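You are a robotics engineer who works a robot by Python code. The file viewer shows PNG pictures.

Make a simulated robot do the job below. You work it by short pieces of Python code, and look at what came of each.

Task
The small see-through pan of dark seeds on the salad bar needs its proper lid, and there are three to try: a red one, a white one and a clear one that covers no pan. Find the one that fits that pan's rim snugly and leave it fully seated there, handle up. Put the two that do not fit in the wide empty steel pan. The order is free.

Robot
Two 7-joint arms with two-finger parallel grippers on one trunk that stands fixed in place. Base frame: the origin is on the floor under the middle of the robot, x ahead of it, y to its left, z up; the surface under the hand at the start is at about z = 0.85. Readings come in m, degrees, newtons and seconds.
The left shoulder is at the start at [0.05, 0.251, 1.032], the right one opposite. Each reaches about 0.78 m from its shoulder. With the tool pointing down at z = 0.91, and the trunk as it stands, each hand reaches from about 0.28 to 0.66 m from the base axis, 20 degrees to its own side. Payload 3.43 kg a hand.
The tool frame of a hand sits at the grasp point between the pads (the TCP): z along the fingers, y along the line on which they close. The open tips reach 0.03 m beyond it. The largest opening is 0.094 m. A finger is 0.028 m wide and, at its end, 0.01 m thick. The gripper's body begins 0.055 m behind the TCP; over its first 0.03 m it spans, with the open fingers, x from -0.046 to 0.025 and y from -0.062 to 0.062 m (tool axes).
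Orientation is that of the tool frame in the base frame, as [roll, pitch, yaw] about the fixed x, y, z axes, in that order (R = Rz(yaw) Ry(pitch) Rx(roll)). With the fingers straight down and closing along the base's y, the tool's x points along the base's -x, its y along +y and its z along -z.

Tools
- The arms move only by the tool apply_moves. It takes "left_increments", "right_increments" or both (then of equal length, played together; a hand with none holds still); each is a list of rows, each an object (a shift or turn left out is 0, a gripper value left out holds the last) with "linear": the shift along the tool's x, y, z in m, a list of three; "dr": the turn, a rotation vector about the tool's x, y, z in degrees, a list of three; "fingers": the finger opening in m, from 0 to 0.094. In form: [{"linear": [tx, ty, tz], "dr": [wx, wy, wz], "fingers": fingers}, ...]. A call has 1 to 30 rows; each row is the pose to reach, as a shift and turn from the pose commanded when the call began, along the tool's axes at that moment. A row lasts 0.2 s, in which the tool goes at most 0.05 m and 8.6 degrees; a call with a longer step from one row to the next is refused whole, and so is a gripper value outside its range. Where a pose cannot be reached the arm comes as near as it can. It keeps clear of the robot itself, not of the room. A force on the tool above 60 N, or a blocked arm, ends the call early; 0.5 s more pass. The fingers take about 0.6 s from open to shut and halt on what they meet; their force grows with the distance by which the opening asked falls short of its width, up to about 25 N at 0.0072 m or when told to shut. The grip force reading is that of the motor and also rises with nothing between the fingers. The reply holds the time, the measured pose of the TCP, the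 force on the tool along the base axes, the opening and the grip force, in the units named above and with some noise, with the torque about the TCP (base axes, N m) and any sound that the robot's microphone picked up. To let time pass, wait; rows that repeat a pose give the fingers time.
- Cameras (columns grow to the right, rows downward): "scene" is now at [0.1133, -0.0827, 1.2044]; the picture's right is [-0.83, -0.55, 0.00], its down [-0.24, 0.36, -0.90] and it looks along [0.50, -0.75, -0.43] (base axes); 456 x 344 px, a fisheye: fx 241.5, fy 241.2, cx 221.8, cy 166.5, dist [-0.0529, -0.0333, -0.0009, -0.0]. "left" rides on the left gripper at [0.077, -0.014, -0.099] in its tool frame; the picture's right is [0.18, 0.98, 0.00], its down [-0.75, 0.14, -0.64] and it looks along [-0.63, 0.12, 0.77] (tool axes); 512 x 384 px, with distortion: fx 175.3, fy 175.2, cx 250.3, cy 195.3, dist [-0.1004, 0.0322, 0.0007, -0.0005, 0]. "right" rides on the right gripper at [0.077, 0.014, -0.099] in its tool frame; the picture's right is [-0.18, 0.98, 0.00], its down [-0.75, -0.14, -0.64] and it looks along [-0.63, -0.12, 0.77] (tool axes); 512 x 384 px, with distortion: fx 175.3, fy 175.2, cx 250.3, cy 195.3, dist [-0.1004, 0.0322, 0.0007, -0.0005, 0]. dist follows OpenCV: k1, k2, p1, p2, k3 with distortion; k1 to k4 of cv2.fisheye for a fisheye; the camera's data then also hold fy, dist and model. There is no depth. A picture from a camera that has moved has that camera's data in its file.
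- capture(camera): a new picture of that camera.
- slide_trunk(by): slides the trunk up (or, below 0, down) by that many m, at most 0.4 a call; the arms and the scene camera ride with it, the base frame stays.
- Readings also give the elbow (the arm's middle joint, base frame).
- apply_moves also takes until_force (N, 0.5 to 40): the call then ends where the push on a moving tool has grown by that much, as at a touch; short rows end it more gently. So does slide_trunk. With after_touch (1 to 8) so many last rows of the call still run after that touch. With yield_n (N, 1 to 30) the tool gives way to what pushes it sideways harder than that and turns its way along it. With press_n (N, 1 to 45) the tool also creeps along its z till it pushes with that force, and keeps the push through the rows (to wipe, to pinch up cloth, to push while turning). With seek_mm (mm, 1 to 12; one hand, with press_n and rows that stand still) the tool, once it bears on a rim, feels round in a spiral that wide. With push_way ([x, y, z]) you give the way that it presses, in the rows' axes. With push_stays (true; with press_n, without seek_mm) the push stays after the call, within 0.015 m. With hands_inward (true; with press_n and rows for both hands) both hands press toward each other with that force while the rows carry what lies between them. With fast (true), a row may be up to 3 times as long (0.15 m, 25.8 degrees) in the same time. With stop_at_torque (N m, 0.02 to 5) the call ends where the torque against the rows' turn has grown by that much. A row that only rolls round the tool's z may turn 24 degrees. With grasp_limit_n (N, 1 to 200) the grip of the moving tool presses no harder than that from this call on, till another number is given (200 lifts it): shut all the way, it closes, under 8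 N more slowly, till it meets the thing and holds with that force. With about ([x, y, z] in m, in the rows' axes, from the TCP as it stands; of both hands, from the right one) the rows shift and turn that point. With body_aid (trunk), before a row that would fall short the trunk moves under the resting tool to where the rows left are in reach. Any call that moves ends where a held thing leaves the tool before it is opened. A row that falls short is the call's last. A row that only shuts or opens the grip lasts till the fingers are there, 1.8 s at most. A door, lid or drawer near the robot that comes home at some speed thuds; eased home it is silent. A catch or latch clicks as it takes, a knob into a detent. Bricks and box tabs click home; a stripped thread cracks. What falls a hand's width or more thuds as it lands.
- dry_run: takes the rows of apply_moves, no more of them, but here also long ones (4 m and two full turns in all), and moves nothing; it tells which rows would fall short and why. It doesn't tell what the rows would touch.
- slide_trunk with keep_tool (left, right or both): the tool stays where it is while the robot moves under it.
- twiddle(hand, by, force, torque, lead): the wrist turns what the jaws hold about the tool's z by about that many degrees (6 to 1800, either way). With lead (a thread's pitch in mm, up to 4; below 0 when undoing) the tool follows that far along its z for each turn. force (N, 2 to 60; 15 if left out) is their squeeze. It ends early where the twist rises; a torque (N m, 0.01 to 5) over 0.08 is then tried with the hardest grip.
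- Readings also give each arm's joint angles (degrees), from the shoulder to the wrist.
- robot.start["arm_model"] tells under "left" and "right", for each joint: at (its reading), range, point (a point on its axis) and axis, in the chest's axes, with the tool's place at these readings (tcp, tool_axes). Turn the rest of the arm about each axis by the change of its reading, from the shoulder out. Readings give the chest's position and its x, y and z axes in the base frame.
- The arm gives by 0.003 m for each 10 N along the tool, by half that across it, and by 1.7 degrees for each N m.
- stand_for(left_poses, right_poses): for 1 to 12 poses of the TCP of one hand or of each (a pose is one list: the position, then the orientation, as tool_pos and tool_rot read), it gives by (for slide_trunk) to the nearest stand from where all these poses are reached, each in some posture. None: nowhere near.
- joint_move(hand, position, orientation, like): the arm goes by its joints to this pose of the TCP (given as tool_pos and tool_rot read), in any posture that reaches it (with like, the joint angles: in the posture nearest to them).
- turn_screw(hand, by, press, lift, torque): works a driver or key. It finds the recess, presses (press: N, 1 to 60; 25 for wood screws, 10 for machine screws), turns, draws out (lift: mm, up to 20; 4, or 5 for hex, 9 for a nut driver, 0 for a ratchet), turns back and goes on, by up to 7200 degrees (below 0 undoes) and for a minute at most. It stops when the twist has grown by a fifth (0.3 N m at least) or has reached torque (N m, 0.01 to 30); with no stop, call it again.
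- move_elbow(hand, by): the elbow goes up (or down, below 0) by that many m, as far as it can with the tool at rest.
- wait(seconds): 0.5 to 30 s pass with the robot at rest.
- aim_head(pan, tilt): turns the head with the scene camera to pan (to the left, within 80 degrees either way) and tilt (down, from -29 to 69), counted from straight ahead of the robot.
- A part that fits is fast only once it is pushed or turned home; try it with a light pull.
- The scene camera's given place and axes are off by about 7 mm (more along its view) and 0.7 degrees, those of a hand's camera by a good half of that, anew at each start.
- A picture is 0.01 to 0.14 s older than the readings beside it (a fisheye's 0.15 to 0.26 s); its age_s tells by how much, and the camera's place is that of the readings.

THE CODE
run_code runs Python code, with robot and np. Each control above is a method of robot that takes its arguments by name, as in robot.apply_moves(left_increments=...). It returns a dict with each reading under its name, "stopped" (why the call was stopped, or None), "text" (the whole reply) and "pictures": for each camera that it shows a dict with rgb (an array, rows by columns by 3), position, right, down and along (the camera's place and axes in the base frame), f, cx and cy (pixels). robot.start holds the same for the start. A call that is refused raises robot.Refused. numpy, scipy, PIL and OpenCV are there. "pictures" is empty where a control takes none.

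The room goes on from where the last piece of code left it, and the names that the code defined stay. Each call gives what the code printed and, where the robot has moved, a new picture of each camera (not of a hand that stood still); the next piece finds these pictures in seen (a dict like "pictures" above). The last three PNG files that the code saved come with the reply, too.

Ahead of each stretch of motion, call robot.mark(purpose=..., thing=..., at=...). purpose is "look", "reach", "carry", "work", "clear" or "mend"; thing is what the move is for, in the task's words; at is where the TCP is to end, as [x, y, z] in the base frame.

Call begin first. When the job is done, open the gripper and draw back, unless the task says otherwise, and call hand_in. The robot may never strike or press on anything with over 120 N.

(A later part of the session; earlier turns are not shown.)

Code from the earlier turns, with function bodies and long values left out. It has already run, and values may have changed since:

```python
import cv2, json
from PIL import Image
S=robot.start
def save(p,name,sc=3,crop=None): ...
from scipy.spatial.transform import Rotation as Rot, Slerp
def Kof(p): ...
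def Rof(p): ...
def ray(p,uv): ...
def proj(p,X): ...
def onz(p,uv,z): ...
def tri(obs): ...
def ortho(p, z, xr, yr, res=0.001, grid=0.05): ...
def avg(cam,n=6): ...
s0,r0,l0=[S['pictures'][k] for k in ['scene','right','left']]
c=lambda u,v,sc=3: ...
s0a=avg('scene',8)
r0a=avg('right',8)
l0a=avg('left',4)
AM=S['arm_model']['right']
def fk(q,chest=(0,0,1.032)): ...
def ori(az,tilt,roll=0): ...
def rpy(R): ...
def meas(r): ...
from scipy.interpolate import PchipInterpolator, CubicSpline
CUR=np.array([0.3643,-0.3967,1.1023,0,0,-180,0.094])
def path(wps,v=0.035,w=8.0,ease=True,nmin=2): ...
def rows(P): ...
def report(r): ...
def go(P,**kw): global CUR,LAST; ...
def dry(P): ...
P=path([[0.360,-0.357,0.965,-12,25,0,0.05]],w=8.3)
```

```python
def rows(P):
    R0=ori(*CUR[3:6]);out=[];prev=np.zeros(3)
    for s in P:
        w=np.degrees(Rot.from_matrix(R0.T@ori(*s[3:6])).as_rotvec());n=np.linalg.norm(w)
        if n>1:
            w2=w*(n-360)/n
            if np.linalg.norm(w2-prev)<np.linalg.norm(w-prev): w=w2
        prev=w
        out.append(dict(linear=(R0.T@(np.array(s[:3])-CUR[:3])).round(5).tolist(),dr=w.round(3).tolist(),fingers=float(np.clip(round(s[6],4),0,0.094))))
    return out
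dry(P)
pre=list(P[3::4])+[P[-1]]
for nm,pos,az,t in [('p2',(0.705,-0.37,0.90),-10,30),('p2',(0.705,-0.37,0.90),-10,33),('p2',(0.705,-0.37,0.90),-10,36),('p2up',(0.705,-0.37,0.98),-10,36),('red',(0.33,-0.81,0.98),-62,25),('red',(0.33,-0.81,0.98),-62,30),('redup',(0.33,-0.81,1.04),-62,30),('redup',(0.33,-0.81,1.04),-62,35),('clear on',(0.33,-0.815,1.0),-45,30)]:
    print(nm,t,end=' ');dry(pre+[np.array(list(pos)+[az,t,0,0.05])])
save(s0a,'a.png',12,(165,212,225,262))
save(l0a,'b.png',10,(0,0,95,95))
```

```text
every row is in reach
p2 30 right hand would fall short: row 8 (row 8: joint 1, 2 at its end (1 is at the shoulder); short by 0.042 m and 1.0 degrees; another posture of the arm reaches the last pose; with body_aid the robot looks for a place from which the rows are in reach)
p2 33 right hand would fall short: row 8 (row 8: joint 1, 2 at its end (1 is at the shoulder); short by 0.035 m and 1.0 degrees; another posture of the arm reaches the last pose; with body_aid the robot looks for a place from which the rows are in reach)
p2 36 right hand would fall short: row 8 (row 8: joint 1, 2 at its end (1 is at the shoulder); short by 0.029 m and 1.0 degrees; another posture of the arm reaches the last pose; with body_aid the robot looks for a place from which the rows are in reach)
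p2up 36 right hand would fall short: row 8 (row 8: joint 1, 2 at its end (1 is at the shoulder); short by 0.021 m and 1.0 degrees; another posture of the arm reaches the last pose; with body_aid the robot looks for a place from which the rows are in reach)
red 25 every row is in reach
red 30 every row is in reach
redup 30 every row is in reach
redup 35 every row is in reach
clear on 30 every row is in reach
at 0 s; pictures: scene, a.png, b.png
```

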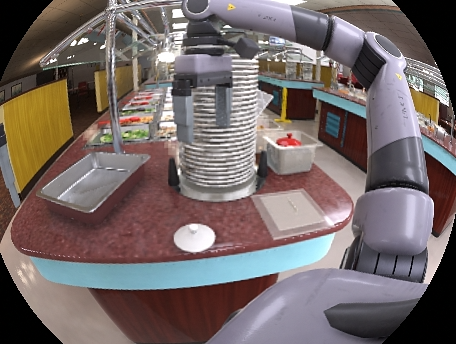

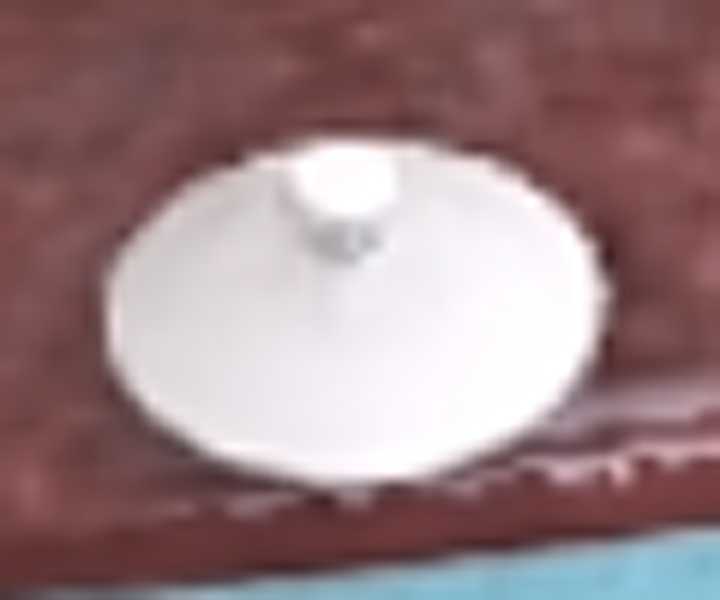

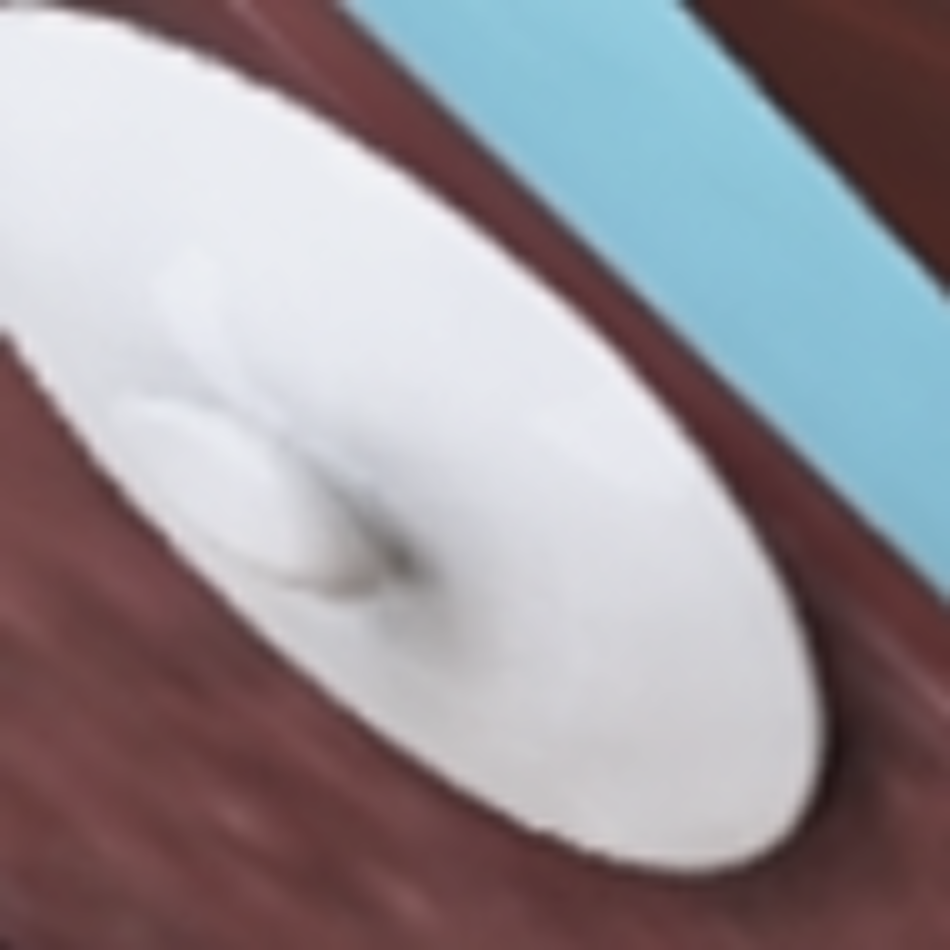

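```python
from scipy.optimize import least_squares
lo,hi=np.array(AM['range']).T
def ik(pos,R,q0,ez=None,chest=(0,0,1.032)):
    def f(q):
        p,Rq,pts=fk(q,chest)
        e=np.r_[(p-pos)*10,Rot.from_matrix(Rq@R.T).as_rotvec()*2,(q-q0)*1e-5]
        if ez is not None: e=np.r_[e,(pts[3][2]-ez)*1]
        return e
    s=least_squares(f,np.clip(q0,lo+.1,hi-.1),bounds=(lo,hi));return s.x,np.linalg.norm(s.fun[:6])
STK=np.array([0.49,-0.617])
def body(q,chest=(0,0,1.032)):
    p,R,pts=fk(q,chest)
    B=[(pts[3]+(pts[5]-pts[3])*t,0.045) for t in np.linspace(0,1,6)]+[(pts[6],0.04)]
    for l,r in [((0,0.055,0.03),0.015),((0,-0.055,0.03),0.015),((0.077,0.014,-0.105),0.035),((-0.046,0.062,-0.07),0.01),((-0.046,-0.062,-0.07),0.01),((0.025,0.062,-0.07),0.01),((0.025,-0.062,-0.07),0.01)]: B.append((p+R@l,r))
    return B
def clear(q,chest=(0,0,1.032)):
    B=body(q,chest)
    return min(np.hypot(max(np.linalg.norm(b[:2]-STK)-0.118,0),max(b[2]-1.25,0))-r for b,r in B),min(b[2]-r for b,r in B)
q0=np.array(AM['at'])
tp=np.array([0.352,-0.355,0.965])
for ez in [0.90,0.94,0.98,1.02,1.06]:
    q,e=ik(tp,ori(-12,27),np.array([50,65,-30,125,-60,60,40.]),ez)
    Q=[q0+(q-q0)*t for t in np.linspace(0,1,11)]
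    print(ez,q.round(0),round(e,4),fk(q)[2][3],np.min([clear(x) for x in Q],0))
    print(np.array([fk(x)[0] for x in Q]).T.round(3))
for nm,pos,az,t,ez in [('p1',(0.675,-0.27,0.90),-5,27,1.03),('p2',(0.705,-0.37,0.90),-10,30,1.04),('red',(0.33,-0.81,0.98),-62,30,1.06),('clear',(0.228,-0.565,0.885),-45,30,1.04),('clear on',(0.33,-0.815,0.98),-45,30,1.06)]:
    q,e=ik(np.array(pos),ori(az,t),np.array([80,65,-70,60,-60,60,40.]),ez);print(nm,q.round(0),round(e,4),fk(q)[2][3],clear(q))
```

```text
0.9 [  39.   68.   -5.  136. -104.  115.   57.] 0.0111 [ 0.1383 -0.5257  0.956 ] [0.0401 0.9084]
[[ 0.364  0.347  0.333  0.323  0.318  0.317  0.32   0.326  0.334  0.343  0.352]
 [-0.397 -0.422 -0.44  -0.451 -0.454 -0.451 -0.442 -0.427 -0.407 -0.383 -0.355]
 [ 1.102  1.084  1.064  1.042  1.02   1.     0.983  0.971  0.963  0.961  0.964]]
0.94 [  40.   68.   -6.  136. -103.  115.   58.] 0.0035 [ 0.1386 -0.526   0.9575] [0.04   0.9087]
[[ 0.364  0.347  0.333  0.323  0.318  0.317  0.319  0.326  0.334  0.343  0.352]
 [-0.397 -0.422 -0.44  -0.451 -0.455 -0.451 -0.442 -0.427 -0.407 -0.383 -0.355]
 [ 1.102  1.084  1.064  1.042  1.02   1.001  0.984  0.971  0.963  0.961  0.965]]
0.98 [  43.   73.  -11.  136. -101.  110.   59.] 0.0 [ 0.125  -0.5351  0.98  ] [0.04   0.9112]
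[[ 0.364  0.348  0.335  0.325  0.319  0.318  0.321  0.327  0.335  0.344  0.352]
 [-0.397 -0.422 -0.44  -0.45  -0.454 -0.451 -0.441 -0.427 -0.407 -0.383 -0.355]
 [ 1.102  1.085  1.066  1.045  1.024  1.004  0.987  0.974  0.966  0.963  0.965]]
1.02 [ 58.  82. -31. 136. -97. 100.  60.] 0.0 [ 0.1025 -0.5445  1.02  ] [0.0371 0.9139]
[[ 0.364  0.347  0.333  0.323  0.317  0.316  0.319  0.326  0.334  0.344  0.352]
 [-0.397 -0.424 -0.444 -0.456 -0.46  -0.457 -0.447 -0.431 -0.41  -0.384 -0.355]
 [ 1.102  1.088  1.07   1.049  1.028  1.008  0.991  0.977  0.968  0.964  0.965]]
1.06 [ 143.   85. -119.  136.  -94.   91.   61.] 0.0 [ 0.083  -0.5462  1.06  ] [0.0359 0.9032]
[[ 0.364  0.332  0.305  0.288  0.284  0.292  0.307  0.323  0.338  0.348  0.352]
 [-0.397 -0.448 -0.483 -0.5   -0.5   -0.485 -0.459 -0.429 -0.398 -0.373 -0.355]
 [ 1.102  1.094  1.072  1.041  1.008  0.979  0.96   0.95   0.95   0.956  0.965]]
p1 [  89.   27.  -78.   54. -112.   75.   32.] 0.0 [ 0.3238 -0.3695  1.03  ] (np.float64(0.1287532924734277), np.float64(0.8582697852002207))
p2 [  91.   27.  -83.   34. -105.   67.   18.] 0.0 [ 0.3241 -0.3684  1.04  ] (np.float64(0.09461646659781552), np.float64(0.8590192175069222))
red [ 164.   86. -144.   53. -111.   80.   25.] 0.0 [ 0.0753 -0.547   1.06  ] (np.float64(0.043106643313872435), np.float64(0.939019356270884))
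clear [  88.  130.  -85.  133. -110.   72.   51.] 0.0 [-0.1277 -0.4906  1.04  ] (np.float64(0.09416266808715344), np.float64(0.844019241242397))
clear on [ 168.   86. -147.   48. -103.   78.    2.] 0.0001 [ 0.0733 -0.5472  1.0598] (np.float64(0.06362258427441757), np.float64(0.9390207359110391))
at 0 s; pictures: none, as the robot has not moved
```

```python
def ik2(pos,R,qn,chest):
    mid=(lo+hi)/2;half=(hi-lo)/2
    def f(q):
        p,Rq,pts=fk(q,chest)
        return np.r_[(p-pos)*30,Rot.from_matrix(Rq@R.T).as_rotvec()*6,(q-qn)*1e-4,0.05*((q-mid)/half)**6]
    s=least_squares(f,np.clip(qn,lo+.1,hi-.1),bounds=(lo,hi));return s.x,np.linalg.norm(s.fun[:6])
for h in [0,0.06,0.1,0.14]:
  ch=(0,0,1.032+h);print(h)
  for nm,pos,az,t in [('wpre',(0.352,-0.355,0.965),-12,25),('w',(0.365,-0.359,0.897),-12,25),('p1',(0.68,-0.27,0.90),-5,25),('p2',(0.705,-0.37,0.90),-10,30),('red',(0.33,-0.81,0.98),-62,30),('redup',(0.33,-0.81,1.03),-62,30),('mid',(0.25,-0.6,1.03),-55,30),('mid2',(0.34,-0.42,1.02),-30,30),('clear',(0.228,-0.565,0.885),-45,28),('clearup',(0.21,-0.6,1.0),-45,28),('clear on',(0.33,-0.815,0.98),-45,28)]:
    q,e=ik2(np.array(pos),ori(az,t),np.array([30,55,-10,100,-100,80,40.]),ch);print('  ',nm,q.round(0),round(e,4),fk(q,ch)[2][3].round(3),np.round(clear(q,ch),3))
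```

```text
0
   wpre [104.  85. -78. 135. -93.  95.  61.] 0.0005 [ 0.094 -0.546  1.047] [0.114 0.923]
   w [  55.   86.  -45.  136. -106.   87.   61.] 0.0006 [ 0.088 -0.547  1.023] [0.104 0.855]
   p1 [  91.   25.  -82.   48. -107.   75.   29.] 0.0 [ 0.329 -0.357  1.04 ] [0.136 0.858]
   p2 [  90.   27.  -79.   34. -108.   68.   18.] 0.0 [ 0.324 -0.368  1.036] [0.095 0.859]
   red [  1. 104.  -3.  53. -90.  70.  27.] 0.0 [ 0.068 -0.54   1.105] [0.043 0.939]
   redup [ -7. 111.   3.  46. -83.  73.  22.] 0.0 [ 0.083 -0.529  1.134] [0.043 0.989]
   mid [ -60.   72.  103.  115. -109.  115.   48.] 0.0027 [-0.016 -0.54   0.999] [0.057 0.954]
   mid2 [ 26. 117.  -3. 130. -83.  79.  65.] 0.0002 [ 0.008 -0.516  1.162] [0.076 0.979]
   clear [ -47.   48.   75.  132. -119.  101.   38.] 0.0004 [-0.082 -0.486  0.904] [0.095 0.844]
   clearup [ -56.   61.  102.  119. -105.  113.   34.] 0.0012 [-0.058 -0.521  0.965] [0.103 0.92 ]
   clear on [ -5. 103.   4.  44. -80.  71.   1.] 0.0001 [ 0.076 -0.54   1.101] [0.064 0.939]
0.06
   wpre [  51.   87.  -39.  139. -104.   88.   62.] 0.0009 [ 0.081 -0.548  1.087] [0.114 0.923]
   w [  31.   85.  -35.  136. -118.   78.   63.] 0.0006 [ 0.083 -0.547  1.07 ] [0.104 0.855]
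   p1 [  85.   25.  -82.   48. -110.   69.   30.] 0.0 [ 0.327 -0.358  1.069] [0.135 0.858]
   p2 [  84.   27.  -79.   34. -109.   62.   19.] 0.0 [ 0.323 -0.368  1.067] [0.095 0.859]
   red [  -7.   87.   26.   58. -117.   77.   27.] 0.0001 [ 0.067 -0.549  1.081] [0.043 0.939]
   redup [  3. 103.  -5.  54. -92.  69.  28.] 0.0 [ 0.066 -0.541  1.159] [0.043 0.989]
   mid [ -51.   64.   88.  121. -115.  109.   48.] 0.0008 [-0.036 -0.528  1.022] [0.057 0.977]
   mid2 [ -29.   85.   54.  136. -104.  101.   67.] 0.0006 [ 0.056 -0.549  1.078] [0.076 0.979]
   clear [ -43.   40.   64.  131. -130.   94.   34.] 0.0003 [-0.092 -0.457  0.929] [0.095 0.844]
   clearup [ -51.   53.   90.  124. -111.  106.   32.] 0.0006 [-0.077 -0.501  0.989] [0.103 0.944]
   clear on [   8.   88.   10.   50. -105.   75.    3.] 0.0002 [ 0.07  -0.549  1.09 ] [0.064 0.939]
0.1
   wpre [  31.   88.  -29.  140. -112.   81.   64.] 0.001 [ 0.076 -0.548  1.123] [0.114 0.923]
   w [  25.   84.  -38.  135. -126.   74.   65.] 0.0005 [ 0.083 -0.546  1.098] [0.104 0.855]
   p1 [  81.   24.  -83.   47. -111.   65.   31.] 0.0 [ 0.327 -0.354  1.09 ] [0.138 0.858]
   p2 [  80.   25.  -79.   31. -109.   57.   18.] 0.0001 [ 0.324 -0.361  1.089] [0.097 0.859]
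   red [ -15.   84.   29.   59. -116.   72.   29.] 0.0001 [ 0.061 -0.548  1.106] [0.043 0.939]
   redup [  -3.   88.   22.   57. -116.   78.   26.] 0.0002 [ 0.068 -0.549  1.126] [0.043 0.989]
   mid [ -48.   59.   79.  123. -120.  105.   48.] 0.0005 [-0.048 -0.517  1.039] [0.057 0.989]
   mid2 [ -31.   81.   49.  138. -111.   97.   68.] 0.0009 [ 0.045 -0.547  1.098] [0.076 0.979]
   clear [  57.  124.  -91.  129. -127.   43.   73.] 0.0003 [-0.074 -0.509  1.214] [0.095 0.844]
   clearup [ -48.   48.   82.  125. -117.  101.   30.] 0.0004 [-0.086 -0.484  1.006] [0.103 0.959]
   clear on [  -6.   84.   22.   51. -106.   71.    4.] 0.0001 [ 0.066 -0.548  1.109] [0.064 0.939]
0.14
   wpre [  22.   87.  -30.  139. -120.   76.   66.] 0.0009 [ 0.076 -0.548  1.155] [0.114 0.923]
   w [  23.   81.  -44.  132. -133.   69.   67.] 0.0004 [ 0.086 -0.543  1.123] [0.104 0.855]
   p1 [  77.   22.  -84.   43. -111.   60.   30.] 0.0 [ 0.326 -0.346  1.112] [0.144 0.858]
   p2 [  77.   22.  -79.   25. -108.   52.   15.] 0.0002 [ 0.327 -0.345  1.111] [0.104 0.859]
   red [ -17.   83.   24.   58. -114.   66.   31.] 0.0001 [ 0.059 -0.547  1.138] [0.043 0.939]
   redup [ -14.   84.   29.   58. -117.   73.   28.] 0.0001 [ 0.062 -0.548  1.149] [0.043 0.989]
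   mid [ -45.   54.   71.  124. -125.  100.   47.] 0.0003 [-0.058 -0.504  1.057] [0.057 0.989]
   mid2 [ -32.   77.   40.  139. -120.   93.   68.] 0.001 [ 0.035 -0.544  1.119] [0.076 0.979]
   clear [  64.  119. -102.  126. -136.   42.   78.] 0.0004 [-0.066 -0.521  1.225] [0.095 0.844]
   clearup [ -45.   42.   74.  126. -123.   97.   28.] 0.0002 [-0.092 -0.466  1.022] [0.103 0.959]
   clear on [  -9.   82.   19.   51. -104.   65.    4.] 0.0001 [ 0.064 -0.547  1.137] [0.064 0.939]
at 0 s; pictures: none, as the robot has not moved
```

```python
robot.mark(purpose="reach",thing="white lid",at=[0.365,-0.359,0.897])
r=robot.slide_trunk(by=0.1,keep_tool='right');report(r);print(r['text'])
ch=np.array(r['chest position']);q0=np.array(r['right_joint angles'])
for tp,az in [((0.352,-0.355,0.96),-12),((0.36,-0.355,0.96),-5)]:
  for ez in [1.03,1.06,1.09]:
    q,e=ik(np.array(tp),ori(az,25),np.array([40,65,-20,135,-110,90,60.]),ez,ch)
    Q=[q0+(q-q0)*t for t in np.linspace(0,1,11)]
    print(ez,q.round(0),round(e,4),fk(q,ch)[2][3],np.array([clear(x,ch)[0] for x in Q]).round(3))
    print(np.array([fk(x,ch)[0] for x in Q]).T.round(3))
s1=avg('scene',8);save(s1,'a.png',3)
```

```text
t 2.1 stopped None pos [ 0.3649 -0.397   1.1001] err [ 0.0006 -0.0003 -0.0022] rot err [0.  0.  0.1]
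 F [-0.9, 0.0, -0.3] M [0.01, 0.0, -0.03] w 0.0939 gf 0.0 q [-10.1, 120.9, 20.9, 106.8, -58.4, 89.3, -155.0] elbow [0.0959, -0.504, 1.2819] chest [0.0003, -0.0001, 1.1312]
t: 2.1
left_tool_pos: [0.4016, -0.0194, 1.2109]
left_tool_rot: [-179.9, 0.1, -179.9]
left_force: [-0.4, -0.1, 0.3]
left_moment: [-0.01, 0.0, -0.01]
left_grip_width: 0.0941
left_grasp_force: 0.1
left_joint angles: [122.2, -0.8, -81.4, 63.1, -63.4, 110.3, -108.7]
left_elbow: [0.2981, 0.2274, 1.2932]
right_tool_pos: [0.3649, -0.397, 1.1001]
right_tool_rot: [180.0, 0.0, -179.9]
right_force: [-0.9, 0.0, -0.3]
right_moment: [0.01, 0.0, -0.03]
right_grip_width: 0.0939
right_grasp_force: 0.0
right_joint angles: [-10.1, 120.9, 20.9, 106.8, -58.4, 89.3, -155.0]
right_elbow: [0.0959, -0.504, 1.2819]
trunk travel left (down, up): [-0.347, 0.085]
chest position: [0.0003, -0.0001, 1.1312]
chest axes: [[1.0, 0.0, 0.0], [0.0, 1.0, 0.0], [0.0, 0.0, 1.0]]
head pan, tilt: [-56.4, 25.7]
1.03 [   7.   69.    1.  140. -119.   98.   56.] 0.0 [ 0.0831 -0.5299  1.03  ] [0.049 0.047 0.064 0.076 0.059 0.054 0.063 0.068 0.077 0.092 0.114]
[[ 0.364  0.356  0.349  0.343  0.34   0.338  0.338  0.34   0.343  0.348  0.352]
 [-0.396 -0.41  -0.42  -0.425 -0.426 -0.422 -0.415 -0.404 -0.39  -0.374 -0.355]
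 [ 1.101  1.08   1.059  1.039  1.02   1.003  0.988  0.976  0.967  0.961  0.96 ]]
1.06 [   7.   76.   -1.  140. -117.   92.   59.] 0.0 [ 0.0793 -0.5394  1.06  ] [0.049 0.048 0.064 0.076 0.059 0.054 0.063 0.067 0.076 0.092 0.114]
[[ 0.364  0.357  0.351  0.346  0.343  0.341  0.341  0.342  0.345  0.348  0.352]
 [-0.396 -0.41  -0.419 -0.423 -0.424 -0.421 -0.414 -0.404 -0.39  -0.374 -0.355]
 [ 1.101  1.08   1.06   1.041  1.022  1.005  0.991  0.978  0.969  0.963  0.96 ]]
1.09 [   9.   82.   -5.  140. -115.   87.   61.] 0.0 [ 0.0768 -0.5454  1.09  ] [0.049 0.048 0.065 0.075 0.058 0.054 0.063 0.065 0.075 0.091 0.114]
[[ 0.364  0.358  0.352  0.348  0.345  0.343  0.343  0.344  0.346  0.349  0.352]
 [-0.396 -0.409 -0.418 -0.423 -0.424 -0.421 -0.414 -0.404 -0.391 -0.374 -0.355]
 [ 1.101  1.081  1.061  1.042  1.025  1.008  0.993  0.981  0.971  0.964  0.96 ]]
1.03 [   6.   69.    3.  138. -117.   95.   47.] 0.0 [ 0.0806 -0.5301  1.03  ] [0.049 0.046 0.061 0.078 0.059 0.052 0.057 0.068 0.074 0.087 0.107]
[[ 0.364  0.357  0.352  0.347  0.345  0.344  0.345  0.347  0.351  0.355  0.36 ]
 [-0.396 -0.41  -0.419 -0.423 -0.424 -0.42  -0.413 -0.403 -0.389 -0.373 -0.355]
 [ 1.101  1.08   1.06   1.04   1.022  1.005  0.99   0.977  0.968  0.962  0.96 ]]
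1.06 [   5.   76.    1.  138. -115.   89.   50.] 0.0 [ 0.0765 -0.5397  1.06  ] [0.049 0.047 0.061 0.078 0.06  0.053 0.058 0.067 0.073 0.087 0.107]
[[ 0.364  0.359  0.354  0.35   0.348  0.347  0.348  0.35   0.352  0.356  0.36 ]
 [-0.396 -0.409 -0.417 -0.421 -0.422 -0.419 -0.412 -0.402 -0.389 -0.373 -0.355]
 [ 1.101  1.081  1.061  1.042  1.024  1.007  0.992  0.98   0.97   0.963  0.96 ]]
1.09 [   5.   82.   -1.  138. -113.   83.   52.] 0.0 [ 0.0738 -0.5457  1.09  ] [0.049 0.047 0.062 0.079 0.06  0.053 0.058 0.066 0.072 0.086 0.107]
[[ 0.364  0.36   0.356  0.353  0.351  0.35   0.351  0.352  0.354  0.357  0.36 ]
 [-0.396 -0.408 -0.416 -0.42  -0.42  -0.418 -0.411 -0.402 -0.389 -0.373 -0.355]
 [ 1.101  1.081  1.062  1.043  1.026  1.009  0.995  0.982  0.972  0.964  0.96 ]]
at 2 s; pictures: scene, left, a.png
```

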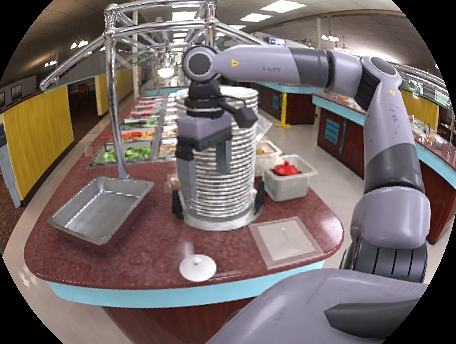

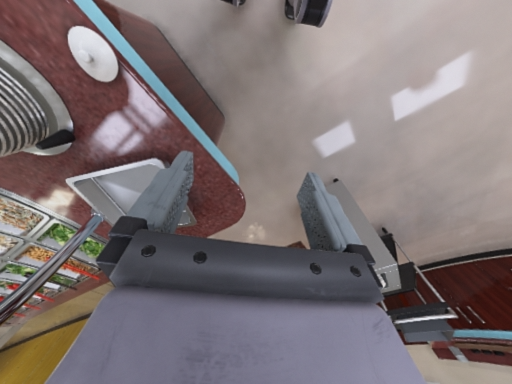

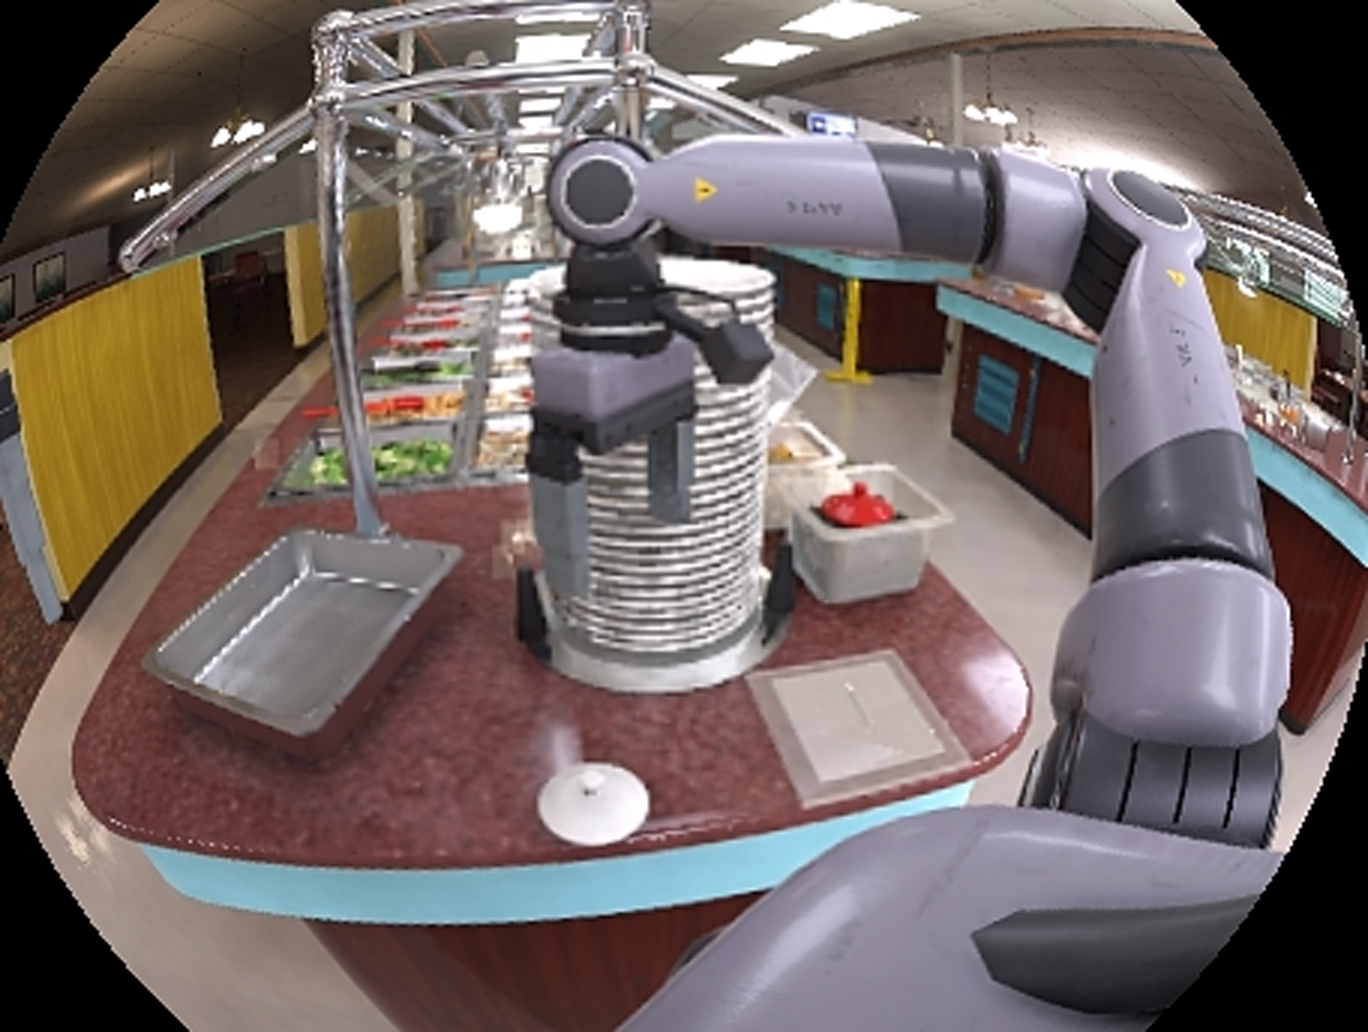

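```python
l1=avg('left',4)
CUR=np.array([0.357,-0.358,0.955,-5,25,0,0.094])
r=robot.joint_move(hand='right',position=CUR[:3].tolist(),orientation=rpy(ori(*CUR[3:6])).tolist(),like=[15,75,-10,138,-115,89,50]);report(r)
r2=avg('right',6);s2=avg('scene',6);l2=avg('left',4)
save(r2,'a.png',3);save(s2,'b.png',3)
```

```text
t 6.6 stopped None pos [ 0.3573 -0.3578  0.9552] err [0.0003 0.0002 0.0002] rot err [ 0.08 -0.11  0.14]
 F [0.4, 0.3, 1.0] M [0.01, 0.03, 0.01] w 0.0939 gf 0.0 q [1.2, 70.7, 6.1, 137.9, -117.2, 92.3, 47.0] elbow [0.0718, -0.5349, 1.0362] chest [0.0003, -0.0001, 1.1316]
at 7 s; pictures: scene, right, a.png, b.png
```

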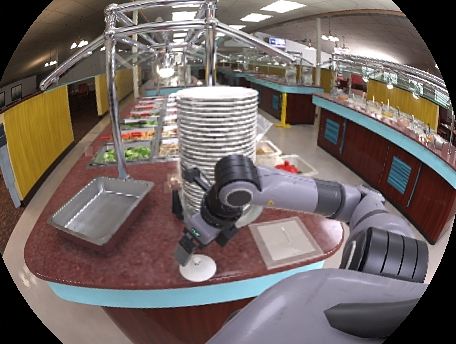

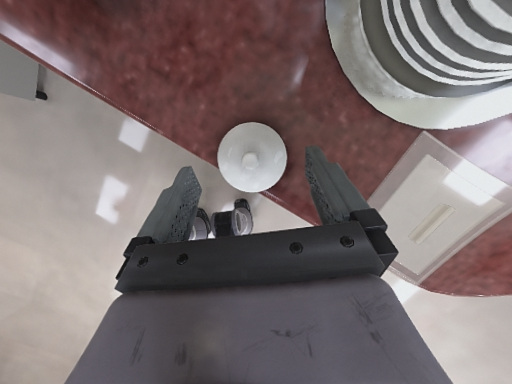

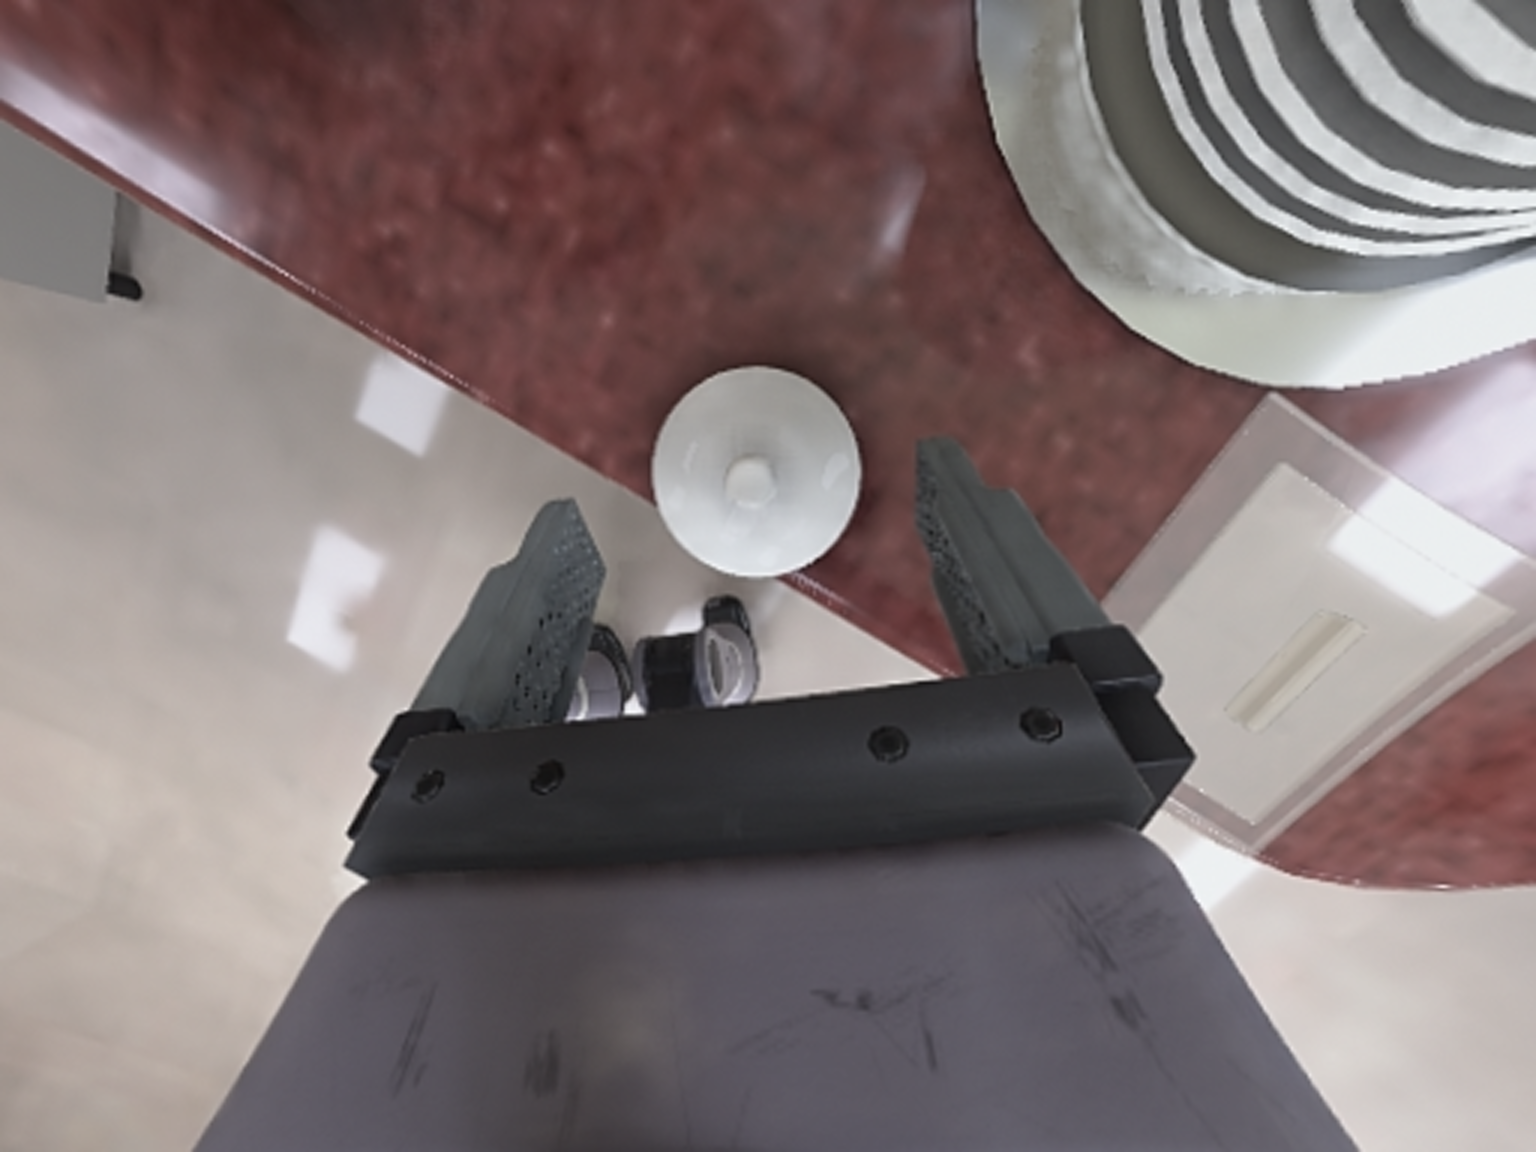

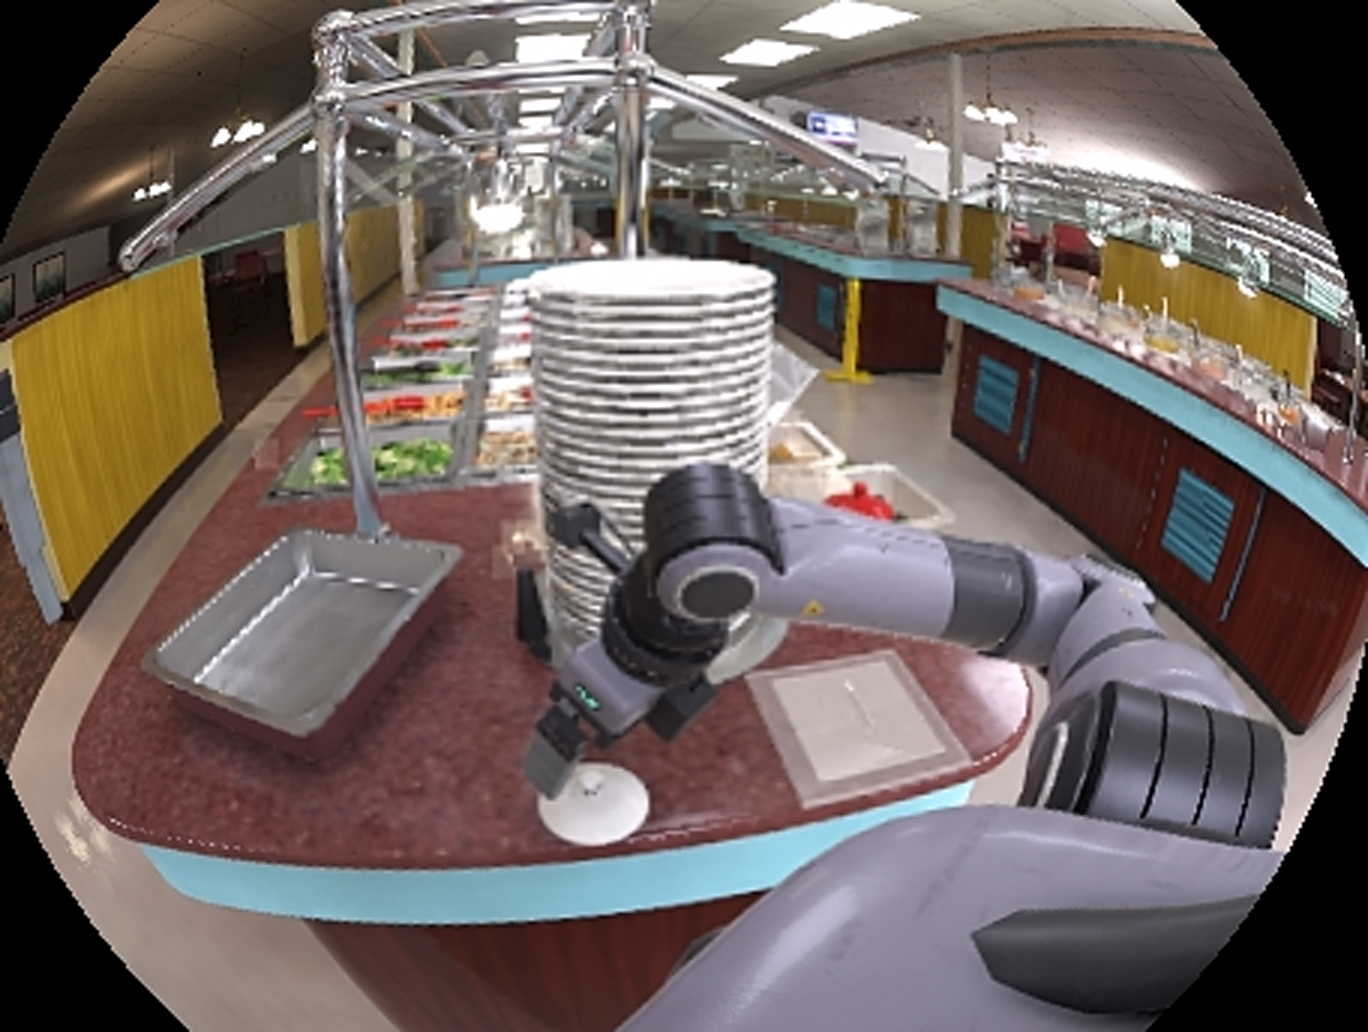

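```python
def montage(items,name,h=14,sc=12,cols=4):
    tiles=[]
    for p,uv,lab in items:
        u,v=uv; n=2*h*sc
        g=(np.arange(n)-n/2)/sc
        mx,my=np.meshgrid(u+g,v+g)
        im=cv2.remap(p['rgb'],mx.astype(np.float32),my.astype(np.float32),cv2.INTER_CUBIC).astype(float)
        a,b=np.percentile(im,[0.5,99.5]); im=np.clip((im-a)/(b-a+1e-6)*255,0,255).astype(np.uint8)
        cv2.circle(im,(n//2,n//2),2,(0,255,0),-1)
        cv2.putText(im,'%s %.1f %.1f'%(lab,u,v),(3,14),0,0.5,(255,255,0),1)
        tiles.append(im)
    while len(tiles)%cols: tiles.append(tiles[0]*0)
    Image.fromarray(np.vstack([np.hstack(tiles[i:i+cols]) for i in range(0,len(tiles),cols)])).save(name)
V=dict(r0=r0a,r2=r2,s0=s0a,s1=s1,l0=l0a,l1=l1)
OB={'wk':{'r0':(272.7,112.8),'r2':c(749,487),'s0':(193.3,226.0),'s1':c(591,777),'l0':(18.8,47.3),'l1':(85.5,58)},
'cA':{'r0':c(490,366),'r2':c(1271,391),'s0':c(752,588),'s1':c(744,675)},
'cB':{'r0':c(602,74),'s0':c(823,719),'s1':c(806,810)},
'cC':{'r0':c(207,208),'s0':c(909,566),'s1':c(893,649)},
'cD':{'r2':c(1258,856),'s0':c(1003,676),'s1':c(976,762)},
'iA':{'r0':c(467,325),'r2':c(1282,461)},
}
montage([(V[v],uv,k+v) for k in OB for v,uv in OB[k].items()],'a.png',h=10,sc=12,cols=6)
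montage([(r0a,c(565,500),'fl'),(r0a,c(925,440),'fr'),(r2,c(565,500),'fl'),(r2,c(925,440),'fr')],'b.png',h=30,sc=10,cols=2)
p,R=meas(r)
for l in [(0.014,-0.047,0.03),(0,-0.047,0.03),(-0.014,-0.047,0.03),(0.014,0.047,0.03),(0,0.047,0.03),(-0.014,0.047,0.03)]: print(l,proj(r2,CUR[:3]+ori(*CUR[3:6])@l))
for k in OB: print(k,tri([(V[v],uv) for v,uv in OB[k].items()]))
save(l1,'c.png',7,(55,135,215,245))
```

```text
(0.014, -0.047, 0.03) [[192.8238 161.6115]]
(0, -0.047, 0.03) [[198.7887 175.3775]]
(-0.014, -0.047, 0.03) [[204.2004 187.7554]]
(0.014, 0.047, 0.03) [[307.7169 142.2782]]
(0, 0.047, 0.03) [[307.4924 158.1659]]
(-0.014, 0.047, 0.03) [[307.2191 172.3475]]
wk (array([ 0.3733, -0.3598,  0.8886]), [array([0.2, 1.8]), array([ 4.4, -2.7]), array([-2.7,  0.5]), array([-2.5,  0.1]), array([-4.6, -6.4]), array([-3.3, -5.1])])
cA (array([ 0.3534, -0.574 ,  0.8518]), [array([-1.3, -0.2]), array([7.9, 2.2]), array([-1.8,  1.4]), array([-1.2,  0.8])])
cB (array([ 0.2272, -0.4509,  0.8516]), [array([-2.8, -3.9]), array([-1.1,  0.9]), array([-1.2, -0.5])])
cC (array([ 0.2369, -0.6901,  0.8551]), [array([-4.9, -2.7]), array([-0.7,  0.6]), array([-0.8,  0.1])])
cD (array([ 0.1102, -0.5761,  0.8428]), [array([5.8, 2.9]), array([-0.1,  1.6]), array([-1.3,  0.7])])
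iA (array([ 0.3276, -0.5776,  0.8434]), [array([ 0.3, -0.5]), array([ 1. , -0.7])])
at 7 s; pictures: a.png, b.png, c.png
```

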